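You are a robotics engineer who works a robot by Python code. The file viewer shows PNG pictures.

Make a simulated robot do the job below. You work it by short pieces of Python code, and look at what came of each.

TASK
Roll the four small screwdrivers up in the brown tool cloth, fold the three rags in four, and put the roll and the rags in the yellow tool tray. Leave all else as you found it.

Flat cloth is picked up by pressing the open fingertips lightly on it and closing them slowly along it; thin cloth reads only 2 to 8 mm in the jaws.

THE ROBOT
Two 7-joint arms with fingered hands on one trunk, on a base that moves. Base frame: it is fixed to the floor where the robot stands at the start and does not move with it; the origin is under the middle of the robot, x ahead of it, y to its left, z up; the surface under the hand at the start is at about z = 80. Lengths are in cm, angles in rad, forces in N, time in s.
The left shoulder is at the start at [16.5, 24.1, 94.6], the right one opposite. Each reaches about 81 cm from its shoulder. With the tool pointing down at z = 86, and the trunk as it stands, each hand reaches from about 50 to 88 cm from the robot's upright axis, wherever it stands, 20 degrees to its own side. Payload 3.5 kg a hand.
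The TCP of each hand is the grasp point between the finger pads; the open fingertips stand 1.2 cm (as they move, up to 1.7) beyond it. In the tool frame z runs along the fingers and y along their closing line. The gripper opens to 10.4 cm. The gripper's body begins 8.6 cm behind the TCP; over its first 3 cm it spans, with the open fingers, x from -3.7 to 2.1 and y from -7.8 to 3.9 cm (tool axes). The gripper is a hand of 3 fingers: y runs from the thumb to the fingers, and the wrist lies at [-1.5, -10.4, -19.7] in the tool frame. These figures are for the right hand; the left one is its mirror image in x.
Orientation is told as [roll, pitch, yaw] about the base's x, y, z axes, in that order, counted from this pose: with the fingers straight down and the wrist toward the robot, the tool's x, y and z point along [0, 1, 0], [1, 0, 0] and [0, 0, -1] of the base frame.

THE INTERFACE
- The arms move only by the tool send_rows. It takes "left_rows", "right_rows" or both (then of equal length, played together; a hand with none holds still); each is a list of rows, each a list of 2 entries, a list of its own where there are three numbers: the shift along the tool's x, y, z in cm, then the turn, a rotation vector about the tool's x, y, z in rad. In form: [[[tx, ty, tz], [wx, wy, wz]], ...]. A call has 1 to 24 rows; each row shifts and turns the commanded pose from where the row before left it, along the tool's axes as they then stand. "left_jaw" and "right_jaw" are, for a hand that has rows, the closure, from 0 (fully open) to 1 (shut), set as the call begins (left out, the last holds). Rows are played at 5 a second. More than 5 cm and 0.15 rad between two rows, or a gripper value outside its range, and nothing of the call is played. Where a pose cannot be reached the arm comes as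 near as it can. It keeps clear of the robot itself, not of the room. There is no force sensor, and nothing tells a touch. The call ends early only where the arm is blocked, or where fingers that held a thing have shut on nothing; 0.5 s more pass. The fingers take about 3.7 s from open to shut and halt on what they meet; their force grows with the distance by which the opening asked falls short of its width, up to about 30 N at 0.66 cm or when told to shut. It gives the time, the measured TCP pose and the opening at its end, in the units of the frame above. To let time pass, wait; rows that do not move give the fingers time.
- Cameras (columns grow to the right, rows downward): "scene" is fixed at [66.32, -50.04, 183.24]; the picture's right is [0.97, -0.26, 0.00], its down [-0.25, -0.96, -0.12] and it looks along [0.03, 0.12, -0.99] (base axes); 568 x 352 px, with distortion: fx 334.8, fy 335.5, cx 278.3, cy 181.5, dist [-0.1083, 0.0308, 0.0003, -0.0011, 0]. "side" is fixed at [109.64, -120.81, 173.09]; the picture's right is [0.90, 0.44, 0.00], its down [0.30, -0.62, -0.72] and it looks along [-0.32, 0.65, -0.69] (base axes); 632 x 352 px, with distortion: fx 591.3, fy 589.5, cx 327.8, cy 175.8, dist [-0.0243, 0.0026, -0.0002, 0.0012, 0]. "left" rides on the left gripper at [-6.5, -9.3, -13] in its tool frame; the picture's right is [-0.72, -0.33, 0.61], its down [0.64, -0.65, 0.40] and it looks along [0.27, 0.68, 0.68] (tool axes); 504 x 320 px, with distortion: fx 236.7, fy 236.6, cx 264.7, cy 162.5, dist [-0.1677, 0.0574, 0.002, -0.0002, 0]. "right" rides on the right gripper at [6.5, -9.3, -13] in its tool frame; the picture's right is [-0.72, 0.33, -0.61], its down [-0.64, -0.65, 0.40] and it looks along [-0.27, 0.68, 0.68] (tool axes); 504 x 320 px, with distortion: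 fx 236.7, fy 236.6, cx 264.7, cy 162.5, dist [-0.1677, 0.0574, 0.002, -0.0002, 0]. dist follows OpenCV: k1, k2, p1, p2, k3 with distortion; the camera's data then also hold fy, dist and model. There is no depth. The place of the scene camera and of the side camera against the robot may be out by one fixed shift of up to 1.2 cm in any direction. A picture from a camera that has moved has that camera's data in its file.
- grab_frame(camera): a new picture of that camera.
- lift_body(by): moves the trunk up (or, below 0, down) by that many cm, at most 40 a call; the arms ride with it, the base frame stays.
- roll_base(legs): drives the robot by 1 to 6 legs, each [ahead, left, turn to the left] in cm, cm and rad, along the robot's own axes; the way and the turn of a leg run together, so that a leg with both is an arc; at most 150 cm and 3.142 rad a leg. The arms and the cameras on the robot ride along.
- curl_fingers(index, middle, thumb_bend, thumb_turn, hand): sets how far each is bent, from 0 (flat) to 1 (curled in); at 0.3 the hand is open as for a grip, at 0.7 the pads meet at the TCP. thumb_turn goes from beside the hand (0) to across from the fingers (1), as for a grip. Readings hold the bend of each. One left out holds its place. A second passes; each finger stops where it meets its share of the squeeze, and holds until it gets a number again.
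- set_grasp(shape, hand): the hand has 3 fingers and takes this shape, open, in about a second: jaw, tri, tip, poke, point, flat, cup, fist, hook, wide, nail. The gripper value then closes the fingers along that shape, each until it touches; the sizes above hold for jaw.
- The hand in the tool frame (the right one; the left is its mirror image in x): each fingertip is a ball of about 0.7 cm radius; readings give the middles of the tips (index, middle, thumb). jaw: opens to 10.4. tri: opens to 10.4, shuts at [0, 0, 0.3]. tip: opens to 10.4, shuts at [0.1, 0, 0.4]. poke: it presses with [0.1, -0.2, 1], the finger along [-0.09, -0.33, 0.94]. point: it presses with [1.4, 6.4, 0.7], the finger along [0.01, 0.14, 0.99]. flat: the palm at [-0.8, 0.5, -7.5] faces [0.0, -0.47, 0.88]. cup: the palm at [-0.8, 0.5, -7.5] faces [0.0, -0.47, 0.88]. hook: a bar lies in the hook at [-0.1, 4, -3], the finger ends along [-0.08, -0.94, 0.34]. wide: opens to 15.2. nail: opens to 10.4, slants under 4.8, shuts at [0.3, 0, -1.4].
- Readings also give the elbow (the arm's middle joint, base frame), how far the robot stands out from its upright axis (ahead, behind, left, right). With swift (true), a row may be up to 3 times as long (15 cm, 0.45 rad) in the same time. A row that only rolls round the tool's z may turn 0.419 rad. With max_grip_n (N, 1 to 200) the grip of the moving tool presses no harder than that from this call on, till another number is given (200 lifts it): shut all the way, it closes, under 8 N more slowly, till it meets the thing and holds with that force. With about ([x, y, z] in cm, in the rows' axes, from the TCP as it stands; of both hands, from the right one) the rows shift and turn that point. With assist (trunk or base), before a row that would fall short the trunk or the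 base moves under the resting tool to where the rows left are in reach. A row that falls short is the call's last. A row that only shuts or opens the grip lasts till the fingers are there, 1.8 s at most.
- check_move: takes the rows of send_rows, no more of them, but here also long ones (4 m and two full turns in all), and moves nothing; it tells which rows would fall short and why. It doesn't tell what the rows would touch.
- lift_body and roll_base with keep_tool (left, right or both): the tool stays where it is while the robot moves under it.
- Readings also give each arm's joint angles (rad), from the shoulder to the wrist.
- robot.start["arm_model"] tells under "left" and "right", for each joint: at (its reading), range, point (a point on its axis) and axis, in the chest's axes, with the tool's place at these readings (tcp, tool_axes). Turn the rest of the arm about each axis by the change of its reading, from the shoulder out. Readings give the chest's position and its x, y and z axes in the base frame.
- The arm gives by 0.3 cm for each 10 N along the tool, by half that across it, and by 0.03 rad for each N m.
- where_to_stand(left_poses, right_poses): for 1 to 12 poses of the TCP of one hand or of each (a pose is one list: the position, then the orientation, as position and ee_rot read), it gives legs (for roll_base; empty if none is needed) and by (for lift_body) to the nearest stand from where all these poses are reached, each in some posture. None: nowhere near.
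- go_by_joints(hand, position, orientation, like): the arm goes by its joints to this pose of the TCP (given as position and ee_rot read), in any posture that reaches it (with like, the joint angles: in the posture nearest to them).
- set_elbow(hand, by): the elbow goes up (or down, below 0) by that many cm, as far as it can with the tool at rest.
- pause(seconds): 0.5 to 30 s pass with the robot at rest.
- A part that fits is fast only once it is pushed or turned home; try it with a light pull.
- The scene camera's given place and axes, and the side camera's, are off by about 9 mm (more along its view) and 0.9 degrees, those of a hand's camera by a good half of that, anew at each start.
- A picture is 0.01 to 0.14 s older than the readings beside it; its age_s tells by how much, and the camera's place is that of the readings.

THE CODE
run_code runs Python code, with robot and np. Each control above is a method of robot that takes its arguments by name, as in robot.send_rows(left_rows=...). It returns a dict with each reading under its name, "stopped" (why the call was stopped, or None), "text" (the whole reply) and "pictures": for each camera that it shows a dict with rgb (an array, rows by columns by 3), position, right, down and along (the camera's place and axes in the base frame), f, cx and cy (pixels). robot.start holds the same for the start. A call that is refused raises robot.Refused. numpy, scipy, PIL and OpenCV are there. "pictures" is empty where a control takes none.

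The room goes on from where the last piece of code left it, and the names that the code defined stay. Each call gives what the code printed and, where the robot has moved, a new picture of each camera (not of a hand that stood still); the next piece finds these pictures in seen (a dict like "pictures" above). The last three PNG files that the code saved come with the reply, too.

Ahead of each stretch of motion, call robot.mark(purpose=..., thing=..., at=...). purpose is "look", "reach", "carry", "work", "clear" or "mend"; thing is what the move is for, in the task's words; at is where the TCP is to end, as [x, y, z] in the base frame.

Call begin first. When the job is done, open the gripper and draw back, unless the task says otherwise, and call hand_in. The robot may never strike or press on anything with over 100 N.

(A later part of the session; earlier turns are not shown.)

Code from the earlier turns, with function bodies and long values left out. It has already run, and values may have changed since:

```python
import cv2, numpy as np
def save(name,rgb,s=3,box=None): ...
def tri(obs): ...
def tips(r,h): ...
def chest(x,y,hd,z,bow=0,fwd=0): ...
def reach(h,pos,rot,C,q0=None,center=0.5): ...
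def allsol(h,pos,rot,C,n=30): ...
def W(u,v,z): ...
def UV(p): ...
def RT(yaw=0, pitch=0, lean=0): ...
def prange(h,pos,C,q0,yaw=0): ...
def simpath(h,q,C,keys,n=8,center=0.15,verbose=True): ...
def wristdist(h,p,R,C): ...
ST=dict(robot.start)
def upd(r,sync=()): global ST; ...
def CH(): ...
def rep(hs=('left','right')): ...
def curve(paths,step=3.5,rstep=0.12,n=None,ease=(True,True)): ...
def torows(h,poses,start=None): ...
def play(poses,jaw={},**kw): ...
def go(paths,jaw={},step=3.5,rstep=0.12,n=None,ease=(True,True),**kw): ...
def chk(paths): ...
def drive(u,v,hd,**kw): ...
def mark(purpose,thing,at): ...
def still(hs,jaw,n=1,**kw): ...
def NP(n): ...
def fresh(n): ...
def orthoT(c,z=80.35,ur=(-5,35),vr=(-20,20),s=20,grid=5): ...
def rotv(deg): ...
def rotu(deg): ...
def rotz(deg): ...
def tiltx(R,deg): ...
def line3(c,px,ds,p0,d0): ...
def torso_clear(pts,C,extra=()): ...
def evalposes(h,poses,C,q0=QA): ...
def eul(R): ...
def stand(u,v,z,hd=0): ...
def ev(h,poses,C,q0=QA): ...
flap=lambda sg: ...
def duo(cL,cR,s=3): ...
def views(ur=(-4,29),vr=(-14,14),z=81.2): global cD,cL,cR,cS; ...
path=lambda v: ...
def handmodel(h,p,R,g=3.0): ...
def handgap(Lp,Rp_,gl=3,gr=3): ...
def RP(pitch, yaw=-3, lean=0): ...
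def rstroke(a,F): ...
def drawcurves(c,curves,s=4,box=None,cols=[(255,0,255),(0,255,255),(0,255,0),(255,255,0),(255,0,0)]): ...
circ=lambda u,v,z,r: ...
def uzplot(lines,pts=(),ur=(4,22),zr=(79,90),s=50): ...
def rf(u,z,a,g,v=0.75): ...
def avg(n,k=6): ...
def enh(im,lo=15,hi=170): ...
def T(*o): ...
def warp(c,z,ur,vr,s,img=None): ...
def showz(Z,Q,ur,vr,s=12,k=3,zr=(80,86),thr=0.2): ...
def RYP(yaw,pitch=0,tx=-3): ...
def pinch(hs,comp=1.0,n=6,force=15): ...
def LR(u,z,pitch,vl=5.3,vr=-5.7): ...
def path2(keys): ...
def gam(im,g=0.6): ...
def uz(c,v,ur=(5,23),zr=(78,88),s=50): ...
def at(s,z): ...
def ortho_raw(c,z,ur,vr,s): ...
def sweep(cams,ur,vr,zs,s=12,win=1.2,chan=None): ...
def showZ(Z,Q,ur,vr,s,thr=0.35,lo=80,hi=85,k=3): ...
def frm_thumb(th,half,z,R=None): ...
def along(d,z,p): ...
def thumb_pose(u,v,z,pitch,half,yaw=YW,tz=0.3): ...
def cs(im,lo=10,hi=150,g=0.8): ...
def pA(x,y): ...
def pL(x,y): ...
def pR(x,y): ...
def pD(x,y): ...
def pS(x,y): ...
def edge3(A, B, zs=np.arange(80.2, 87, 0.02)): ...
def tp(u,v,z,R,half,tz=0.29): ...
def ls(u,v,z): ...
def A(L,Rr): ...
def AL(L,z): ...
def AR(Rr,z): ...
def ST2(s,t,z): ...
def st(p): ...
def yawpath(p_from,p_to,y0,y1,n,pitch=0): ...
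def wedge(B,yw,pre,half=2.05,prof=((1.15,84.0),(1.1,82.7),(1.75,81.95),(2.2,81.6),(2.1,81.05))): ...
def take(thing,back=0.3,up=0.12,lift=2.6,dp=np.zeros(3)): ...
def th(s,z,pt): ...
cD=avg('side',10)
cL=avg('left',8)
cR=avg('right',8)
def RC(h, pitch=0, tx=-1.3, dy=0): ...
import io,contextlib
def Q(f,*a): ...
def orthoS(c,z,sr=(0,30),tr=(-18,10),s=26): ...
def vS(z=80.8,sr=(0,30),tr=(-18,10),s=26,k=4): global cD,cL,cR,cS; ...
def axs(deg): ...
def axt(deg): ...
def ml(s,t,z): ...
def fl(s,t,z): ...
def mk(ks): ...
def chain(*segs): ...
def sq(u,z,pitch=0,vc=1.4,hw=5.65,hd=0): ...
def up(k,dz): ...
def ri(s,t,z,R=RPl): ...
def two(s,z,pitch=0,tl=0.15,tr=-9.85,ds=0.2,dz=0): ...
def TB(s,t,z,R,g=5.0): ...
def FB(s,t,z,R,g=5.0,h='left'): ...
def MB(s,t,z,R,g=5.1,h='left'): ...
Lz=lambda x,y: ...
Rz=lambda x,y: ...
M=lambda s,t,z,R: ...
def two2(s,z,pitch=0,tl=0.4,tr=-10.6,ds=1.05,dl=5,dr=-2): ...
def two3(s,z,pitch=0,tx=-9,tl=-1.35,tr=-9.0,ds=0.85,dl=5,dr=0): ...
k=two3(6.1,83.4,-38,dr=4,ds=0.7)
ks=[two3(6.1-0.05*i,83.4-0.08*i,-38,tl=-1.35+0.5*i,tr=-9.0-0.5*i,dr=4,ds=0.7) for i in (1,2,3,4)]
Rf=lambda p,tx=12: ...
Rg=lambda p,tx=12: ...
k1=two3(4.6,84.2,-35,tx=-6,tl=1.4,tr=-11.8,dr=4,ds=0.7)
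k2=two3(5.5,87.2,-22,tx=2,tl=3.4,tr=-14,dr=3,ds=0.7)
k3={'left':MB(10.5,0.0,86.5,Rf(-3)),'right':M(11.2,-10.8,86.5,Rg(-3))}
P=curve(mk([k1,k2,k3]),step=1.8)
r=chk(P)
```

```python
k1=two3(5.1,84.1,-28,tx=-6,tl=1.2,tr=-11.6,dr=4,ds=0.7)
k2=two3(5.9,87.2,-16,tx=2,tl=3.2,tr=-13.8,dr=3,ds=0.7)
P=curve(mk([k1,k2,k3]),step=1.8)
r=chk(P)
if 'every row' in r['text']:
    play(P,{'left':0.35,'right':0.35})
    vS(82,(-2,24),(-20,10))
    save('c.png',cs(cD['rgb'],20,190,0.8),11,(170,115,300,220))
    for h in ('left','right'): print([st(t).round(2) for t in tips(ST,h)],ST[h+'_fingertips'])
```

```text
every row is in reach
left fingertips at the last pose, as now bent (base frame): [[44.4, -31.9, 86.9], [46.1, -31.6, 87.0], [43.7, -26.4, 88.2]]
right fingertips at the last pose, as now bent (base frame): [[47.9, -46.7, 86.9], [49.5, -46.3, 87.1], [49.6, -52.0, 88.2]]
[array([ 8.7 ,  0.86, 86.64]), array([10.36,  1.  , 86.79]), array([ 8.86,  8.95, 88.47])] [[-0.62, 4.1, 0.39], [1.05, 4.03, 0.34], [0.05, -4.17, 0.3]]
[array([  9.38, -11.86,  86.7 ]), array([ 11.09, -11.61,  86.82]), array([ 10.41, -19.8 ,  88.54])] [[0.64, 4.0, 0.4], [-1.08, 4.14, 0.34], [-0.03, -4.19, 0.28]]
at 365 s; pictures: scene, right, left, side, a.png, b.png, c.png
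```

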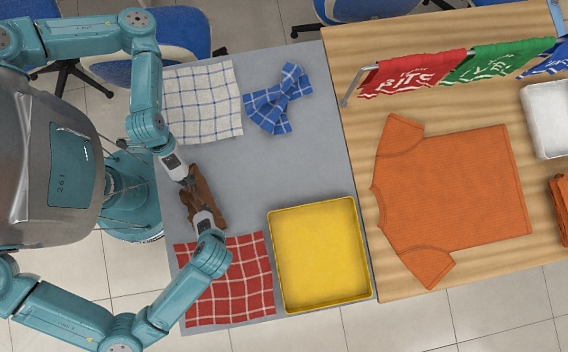

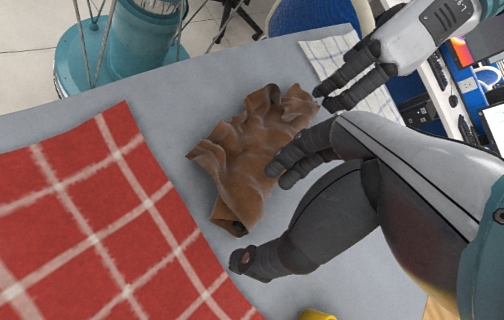

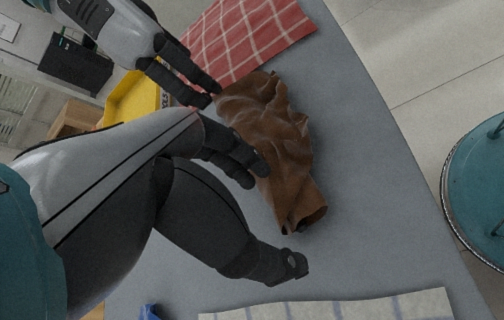

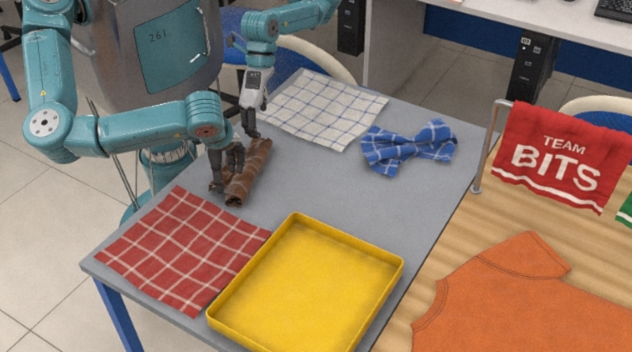

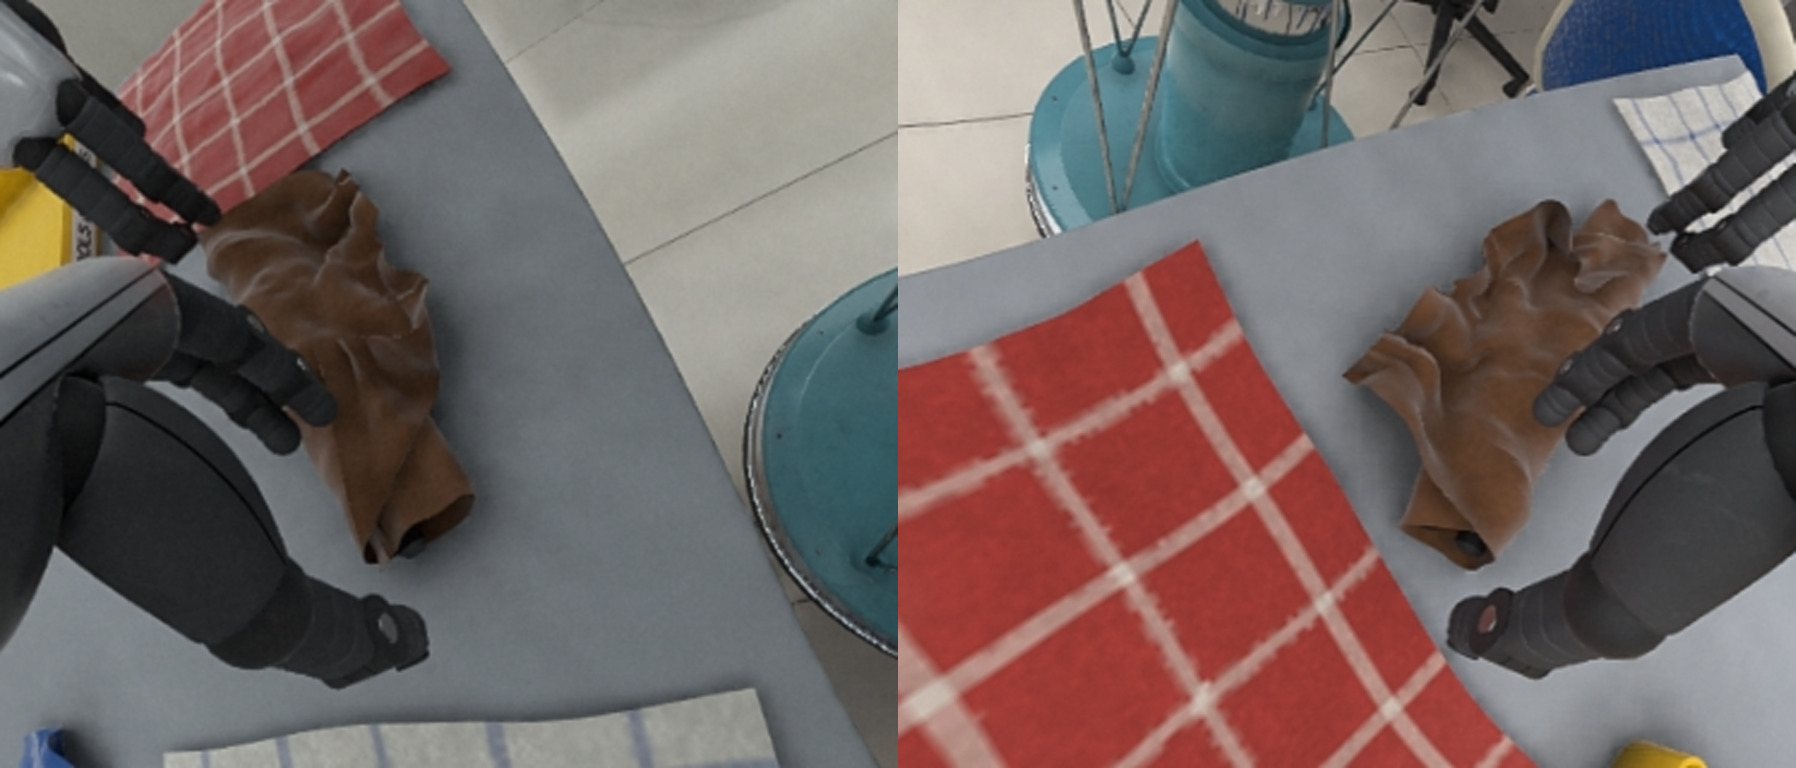

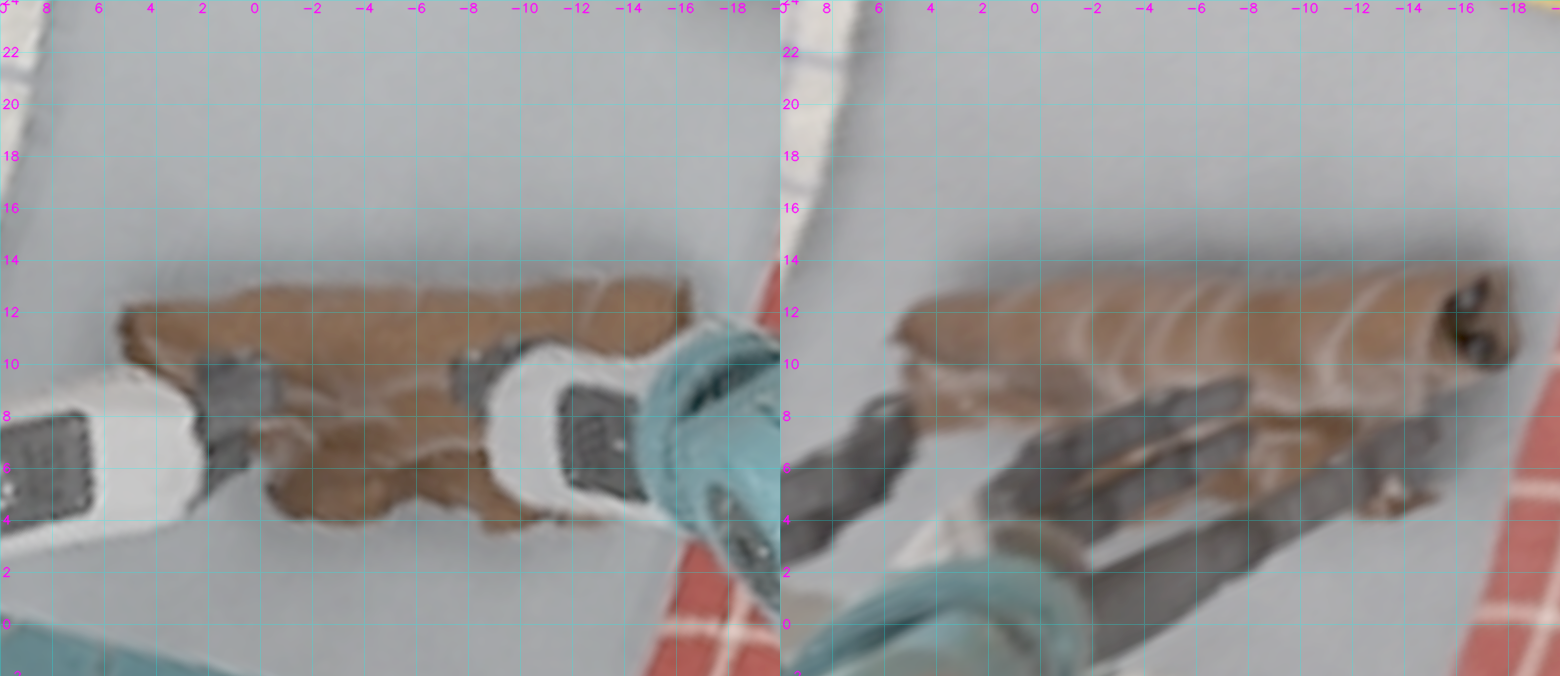

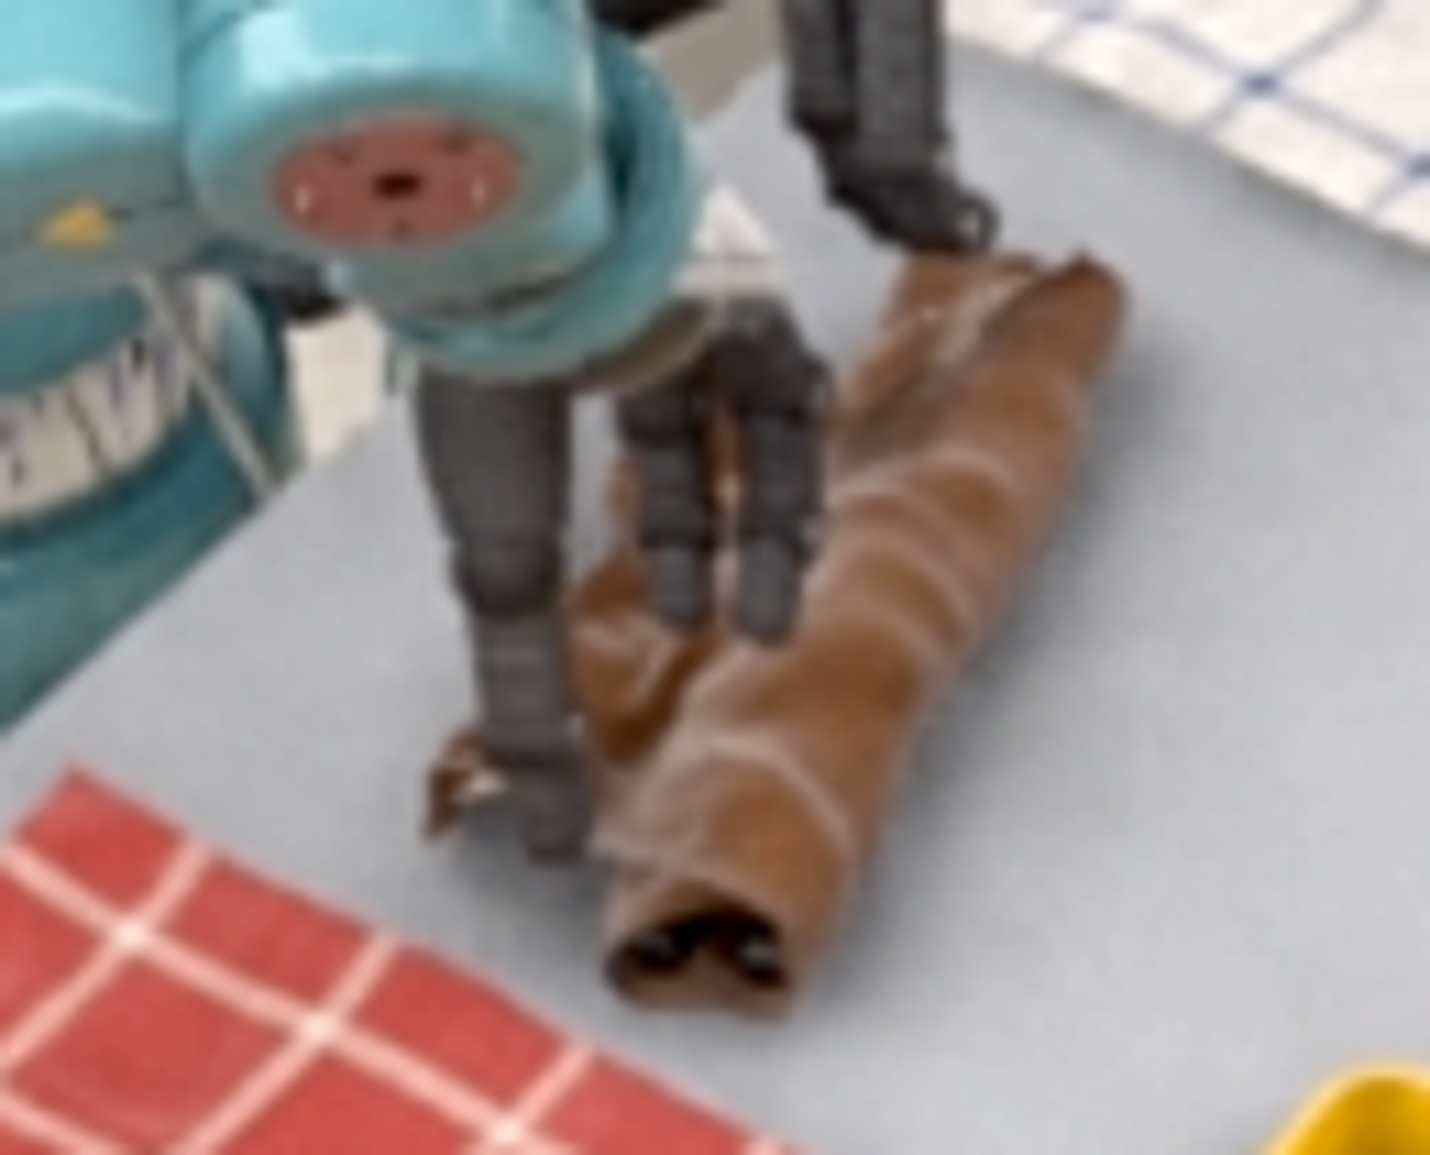

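```python
save('a.png',cs(cL['rgb'],5,150,0.65),7,(200,60,350,245))
save('b.png',cs(cR['rgb'],5,160,0.65),7,(175,70,335,245))
```

```text
at 365 s; pictures: a.png, b.png
```

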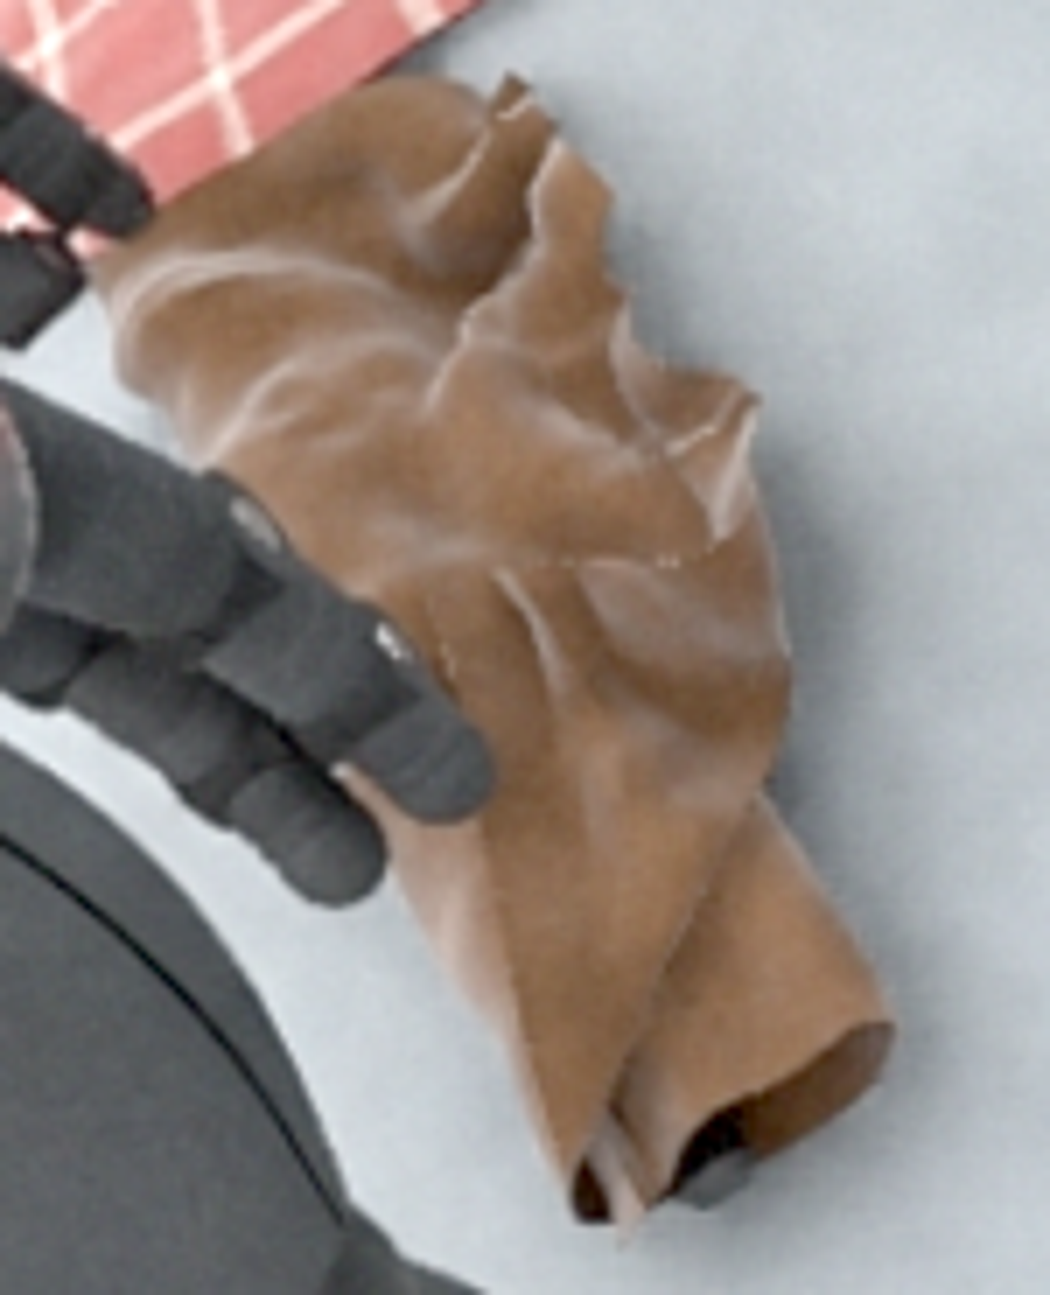

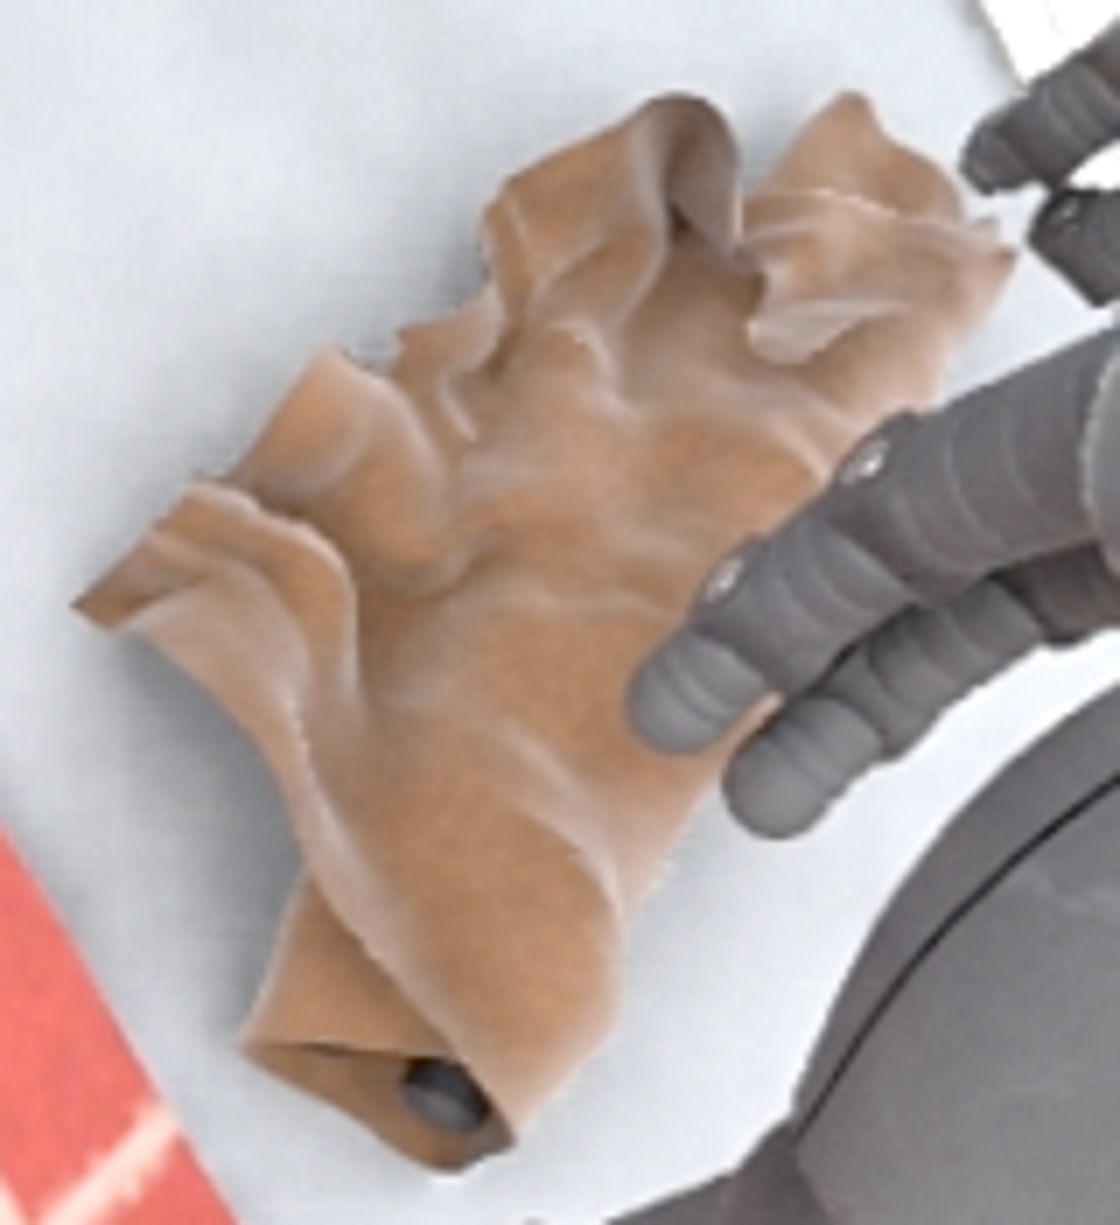

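```python
Lz=lambda x,y:(cL,200+(x+.5)/7-.5,60+(y+.5)/7-.5)
Rz=lambda x,y:(cR,175+(x+.5)/7-.5,70+(y+.5)/7-.5)
for nm,a,b in [('rcorner',(512,75),(75,605)),('wave',(752,400),(500,190)),('lend',(893,1030),(850,92)),('lfront',(575,1190),(1012,258))]:
    X,e=tri((Lz(*a),Rz(*b)));print(nm,st(X).round(2),e)
Lp=[(480,560),(560,562),(680,560),(440,620),(480,820),(500,950),(530,1080)]
Rp=[(745,200),(760,260),(768,290),(750,330),(790,362),(850,320),(910,305),(1000,260)]
with contextlib.redirect_stdout(io.StringIO()): E=edge3([Lz(*a) for a in Lp],[Rz(*b) for b in Rp])
for X in E: print(st(X).round(1))
RL=RC('left',-15,14,3);RR=RC('right',-4,6,3)
kA={'left':MB(9.6,-4.4,85.3,RL),'right':M(11.2,-11.6,85.2,RR)}
kB={'left':MB(9.4,-4.6,83.5,RL),'right':M(11.2,-11.6,83.5,RR)}
print(handgap(kB['left'],kB['right'],5.1,5.1),handgap(kA['left'],kA['right'],5.1,5.1))
```

```text
rcorner [  3.58 -13.86  80.57] [0.01, 0.01]
wave [ 3.63 -3.86 81.64] [0.01, 0.01]
lend [ 6.98  5.04 81.65] [0.07, 0.07]
lfront [11.65  4.64 82.48] [0.04, 0.04]
[ 7.9 -3.4 83.6]
[ 6.8 -2.3 83.9]
[ 5.6 -1.5 83.2]
[ 8.9 -3.1 83.7]
[ 9.9 -0.2 83.4]
[10.6  1.5 83.3]
[11.1  3.2 83.1]
(2.7, 6, 5) (2.9, 6, 5)
at 365 s; pictures: none, as the robot has not moved
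```

```python
kA={'left':MB(9.6,-5.6,85.4,RL),'right':M(11.2,-12.4,85.3,RR)}
kB={'left':MB(9.4,-5.7,83.5,RL),'right':M(11.2,-12.4,83.55,RR)}
kC={'left':MB(9.3,-3.5,83.45,RL),'right':M(11.15,-12.5,83.5,RR)}
kD={'left':MB(9.2,-0.5,83.45,RL),'right':M(11.1,-12.6,83.5,RR)}
kE={'left':MB(9.0,2.4,83.4,RL),'right':M(11.1,-12.7,83.5,RR)}
P=chain((mk([kA,kB]),dict(step=1.6)),(mk([kC,kD,kE]),dict(step=1.0)))
print(len(P['left']),min(handgap(a,b,5.1,5.1) for a,b in zip(P['left'],P['right'])))
r=chk(P)
if 'every row' in r['text']:
    mark('work','brown tool cloth',P['left'][-1][0])
    play(P,{'left':0.17,'right':0.17})
    vS(82,(-2,24),(-20,10))
    save('c.png',np.hstack([cs(cL['rgb'],5,150,0.65)[30:230,190:350],cs(cR['rgb'],5,150,0.65)[30:230,170:330]]),5)
    for h in ('left','right'): print([st(t).round(2) for t in tips(ST,h)],ST[h+'_fingertips'])
```

```text
18 (2.4, 6, 5)
every row is in reach
left fingertips at the last pose, as now bent (base frame): [[42.9, -31.1, 83.2], [44.5, -30.7, 83.6], [41.1, -23.3, 85.4]]
right fingertips at the last pose, as now bent (base frame): [[47.9, -47.5, 83.5], [49.5, -47.0, 83.6], [50.2, -55.3, 84.5]]
[array([ 7.35,  2.51, 82.93]), array([ 9.01,  2.4 , 83.4 ]), array([ 6.85, 12.07, 85.46])] [[-0.62, 4.83, 0.46], [1.1, 5.01, 0.39], [0.01, -5.05, 0.38]]
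[array([  9.33, -12.89,  83.37]), array([ 11.  , -12.62,  83.59]), array([ 10.38, -22.85,  84.58])] [[0.6, 4.94, 0.44], [-1.09, 5.11, 0.31], [-0.02, -5.13, 0.32]]
at 369 s; pictures: scene, right, left, side, a.png, b.png, c.png
```

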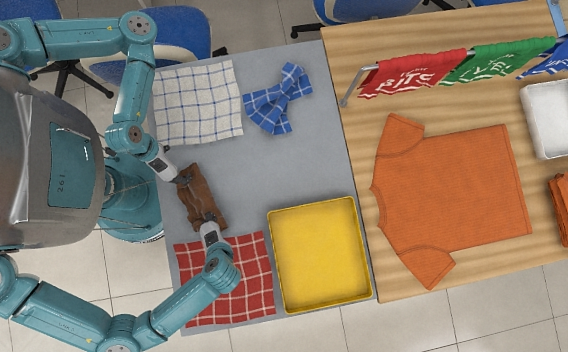

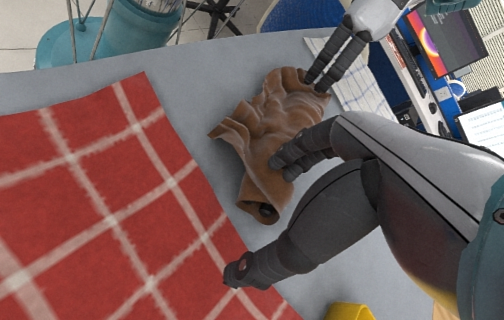

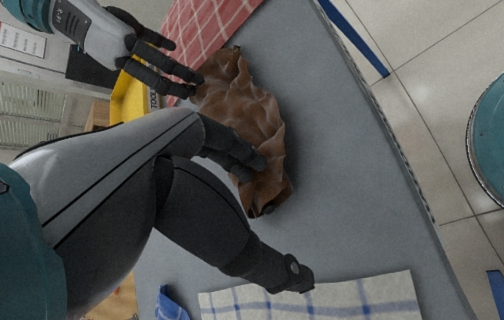

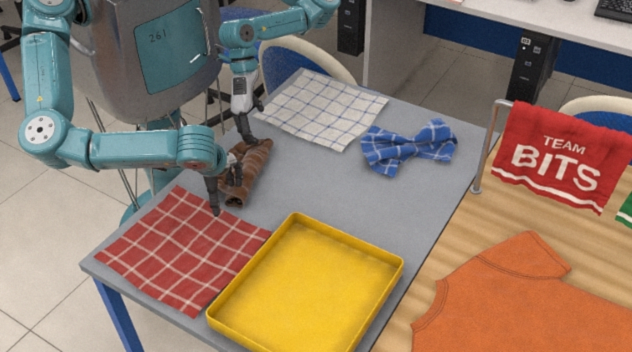

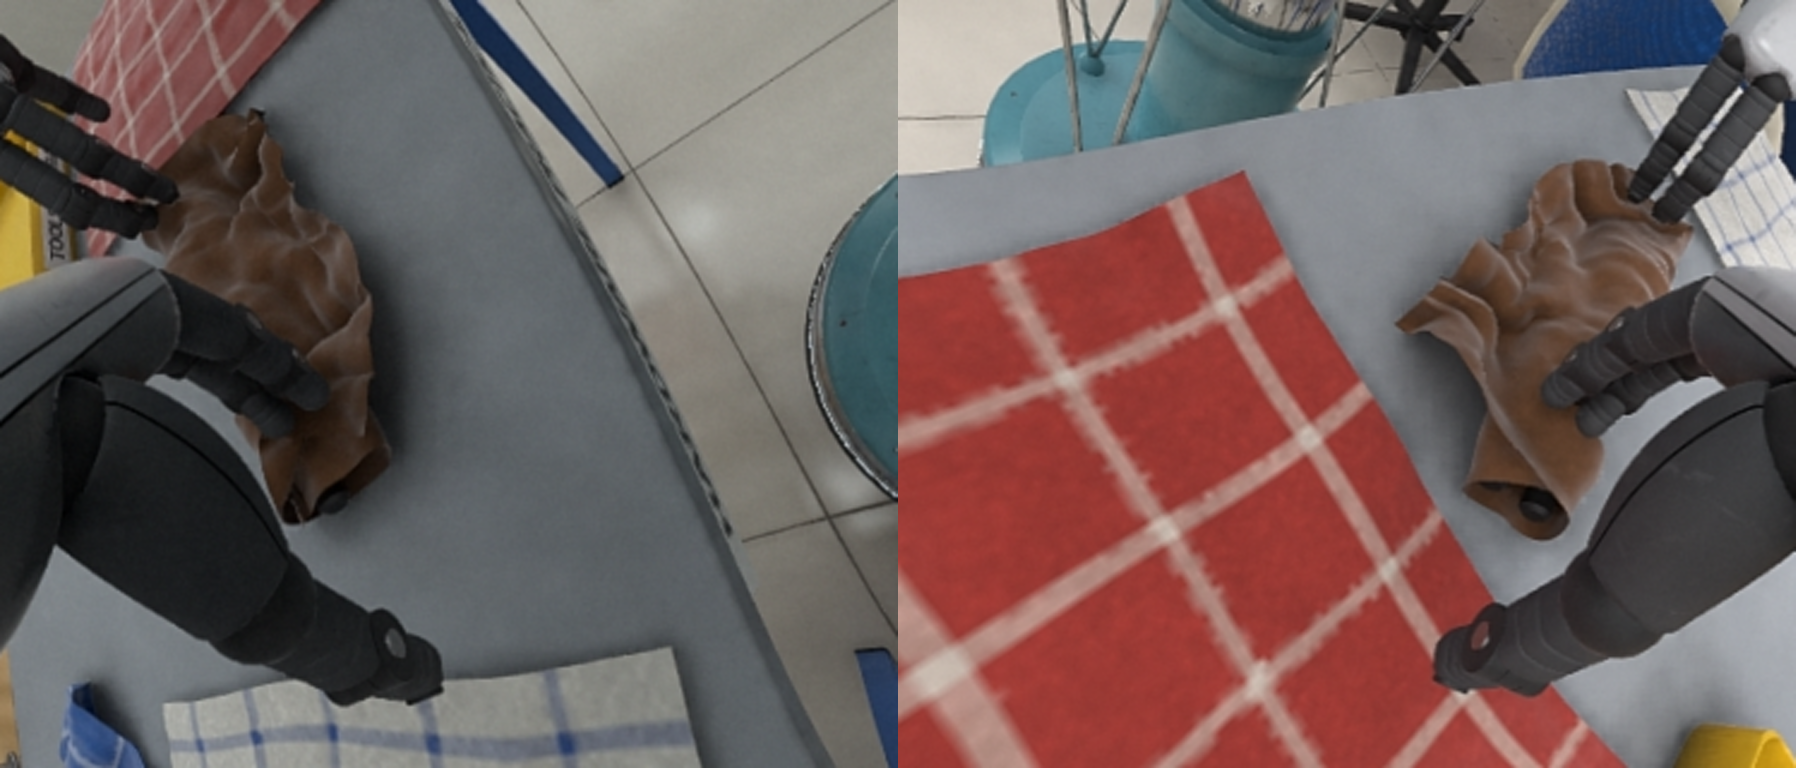

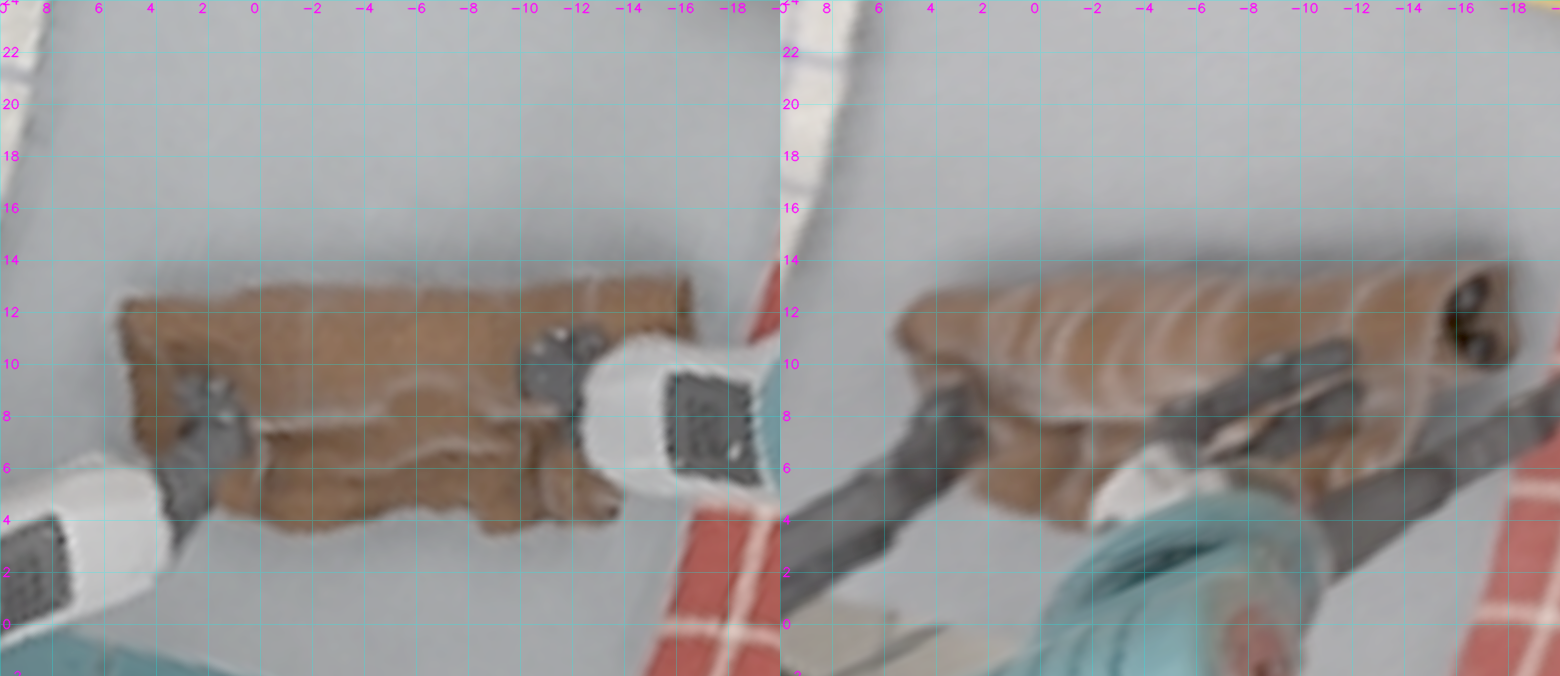

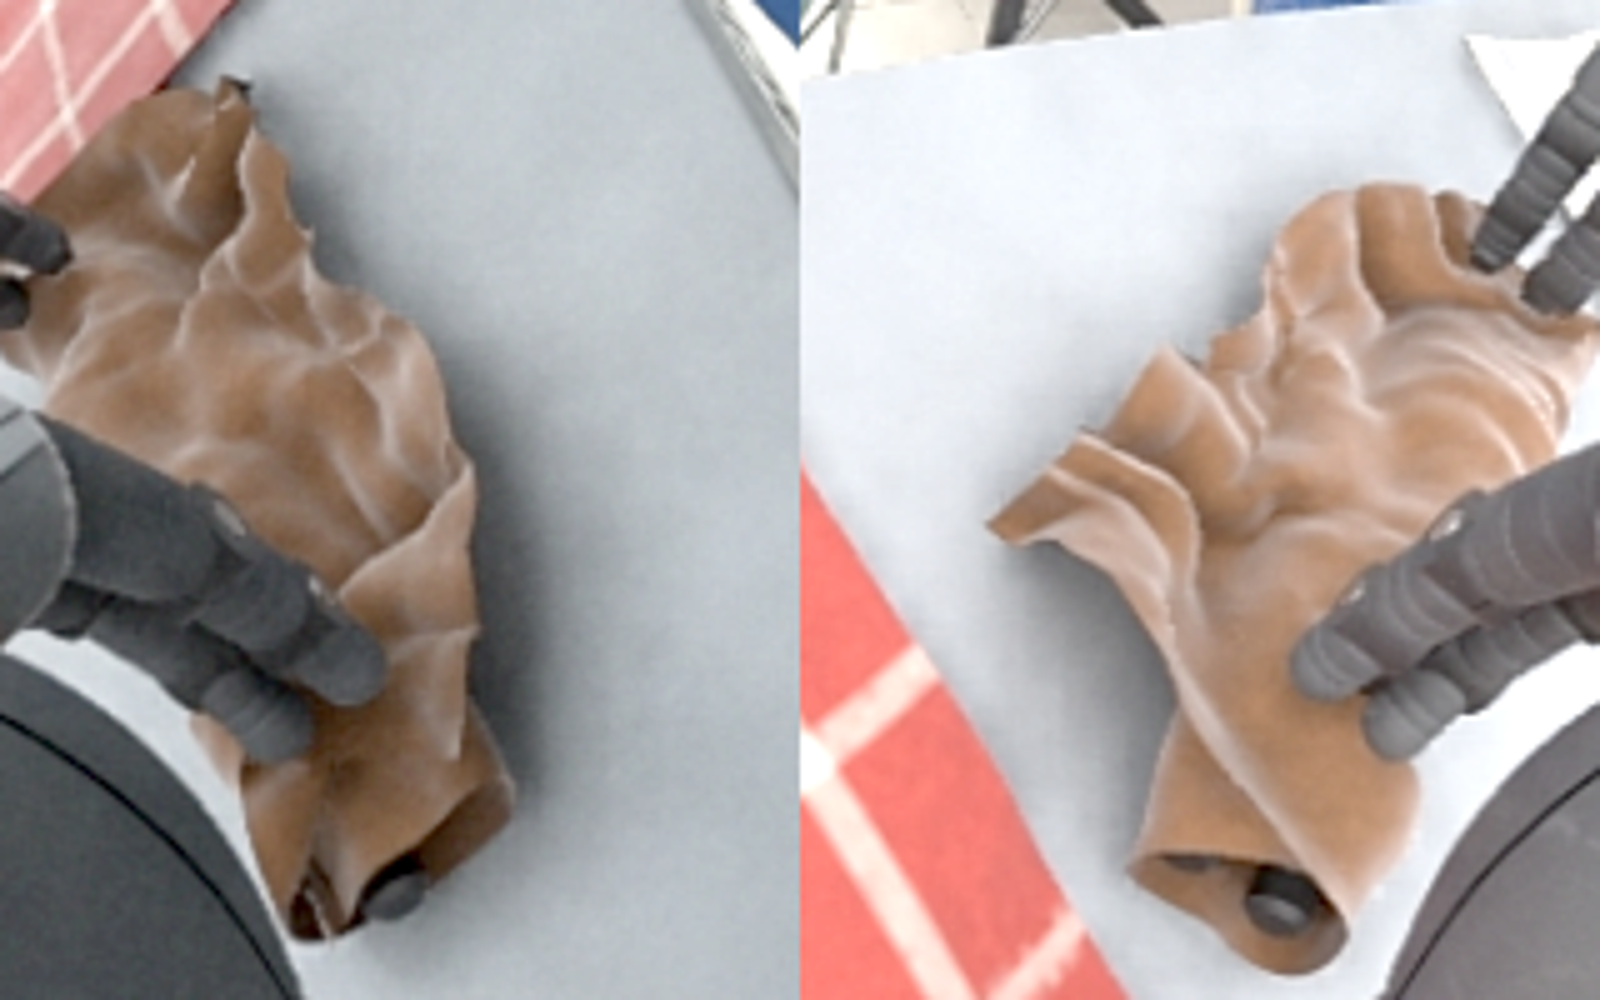

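```python
RL2=RC('left',-8,12,3);RR2=RC('right',-6,8,3)
ks=[{'left':MB(8.2,3.3,83.35,RL),'right':M(10.0,-13.0,83.45,RR)},
    {'left':MB(6.9,3.7,82.95,RL2),'right':M(8.7,-13.4,83.0,RR2)},
    {'left':MB(6.1,3.8,82.1,RL2),'right':M(7.9,-13.7,82.1,RR2)},
    {'left':MB(5.9,3.8,81.55,RL2),'right':M(7.7,-13.8,81.55,RR2)}]
ks2=[{'left':MB(5.2,4.1,83.2,RL2),'right':M(7.0,-14.1,83.2,RR2)},{'left':MB(5.6,5.5,87,RL2),'right':M(7.6,-15.2,87,RR2)}]
P=chain((mk(ks),dict(step=0.8)),(mk(ks2),dict(step=1.8)))
r=chk(P)
if 'every row' in r['text']:
    mark('work','brown tool cloth',ks[-1]['right'][0])
    play(P)
    vS(82,(-2,24),(-20,10))
    save('c.png',np.hstack([cs(cL['rgb'],5,150,0.65)[50:250,140:320],cs(cR['rgb'],5,150,0.65)[50:250,190:370]]),5)
    for h in ('left','right'): print([st(t).round(2) for t in tips(ST,h)],ST[h+'_fingertips'])
```

```text
every row is in reach
left fingertips at the last pose, as now bent (base frame): [[39.2, -29.4, 86.8], [40.9, -29.1, 87.0], [37.3, -19.8, 89.0]]
right fingertips at the last pose, as now bent (base frame): [[44.6, -49.6, 86.9], [46.3, -49.2, 87.1], [47.3, -59.2, 88.5]]
[array([ 3.89,  5.62, 86.77]), array([ 5.59,  5.52, 87.04]), array([ 3.69, 15.27, 88.98])] [[-0.62, 4.83, 0.46], [1.1, 5.01, 0.39], [0.01, -5.05, 0.38]]
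[array([  5.79, -15.3 ,  86.9 ]), array([  7.45, -15.03,  87.17]), array([  6.77, -25.22,  88.46])] [[0.6, 4.94, 0.44], [-1.09, 5.11, 0.31], [-0.02, -5.13, 0.32]]
at 372 s; pictures: scene, right, left, side, a.png, b.png, c.png
```

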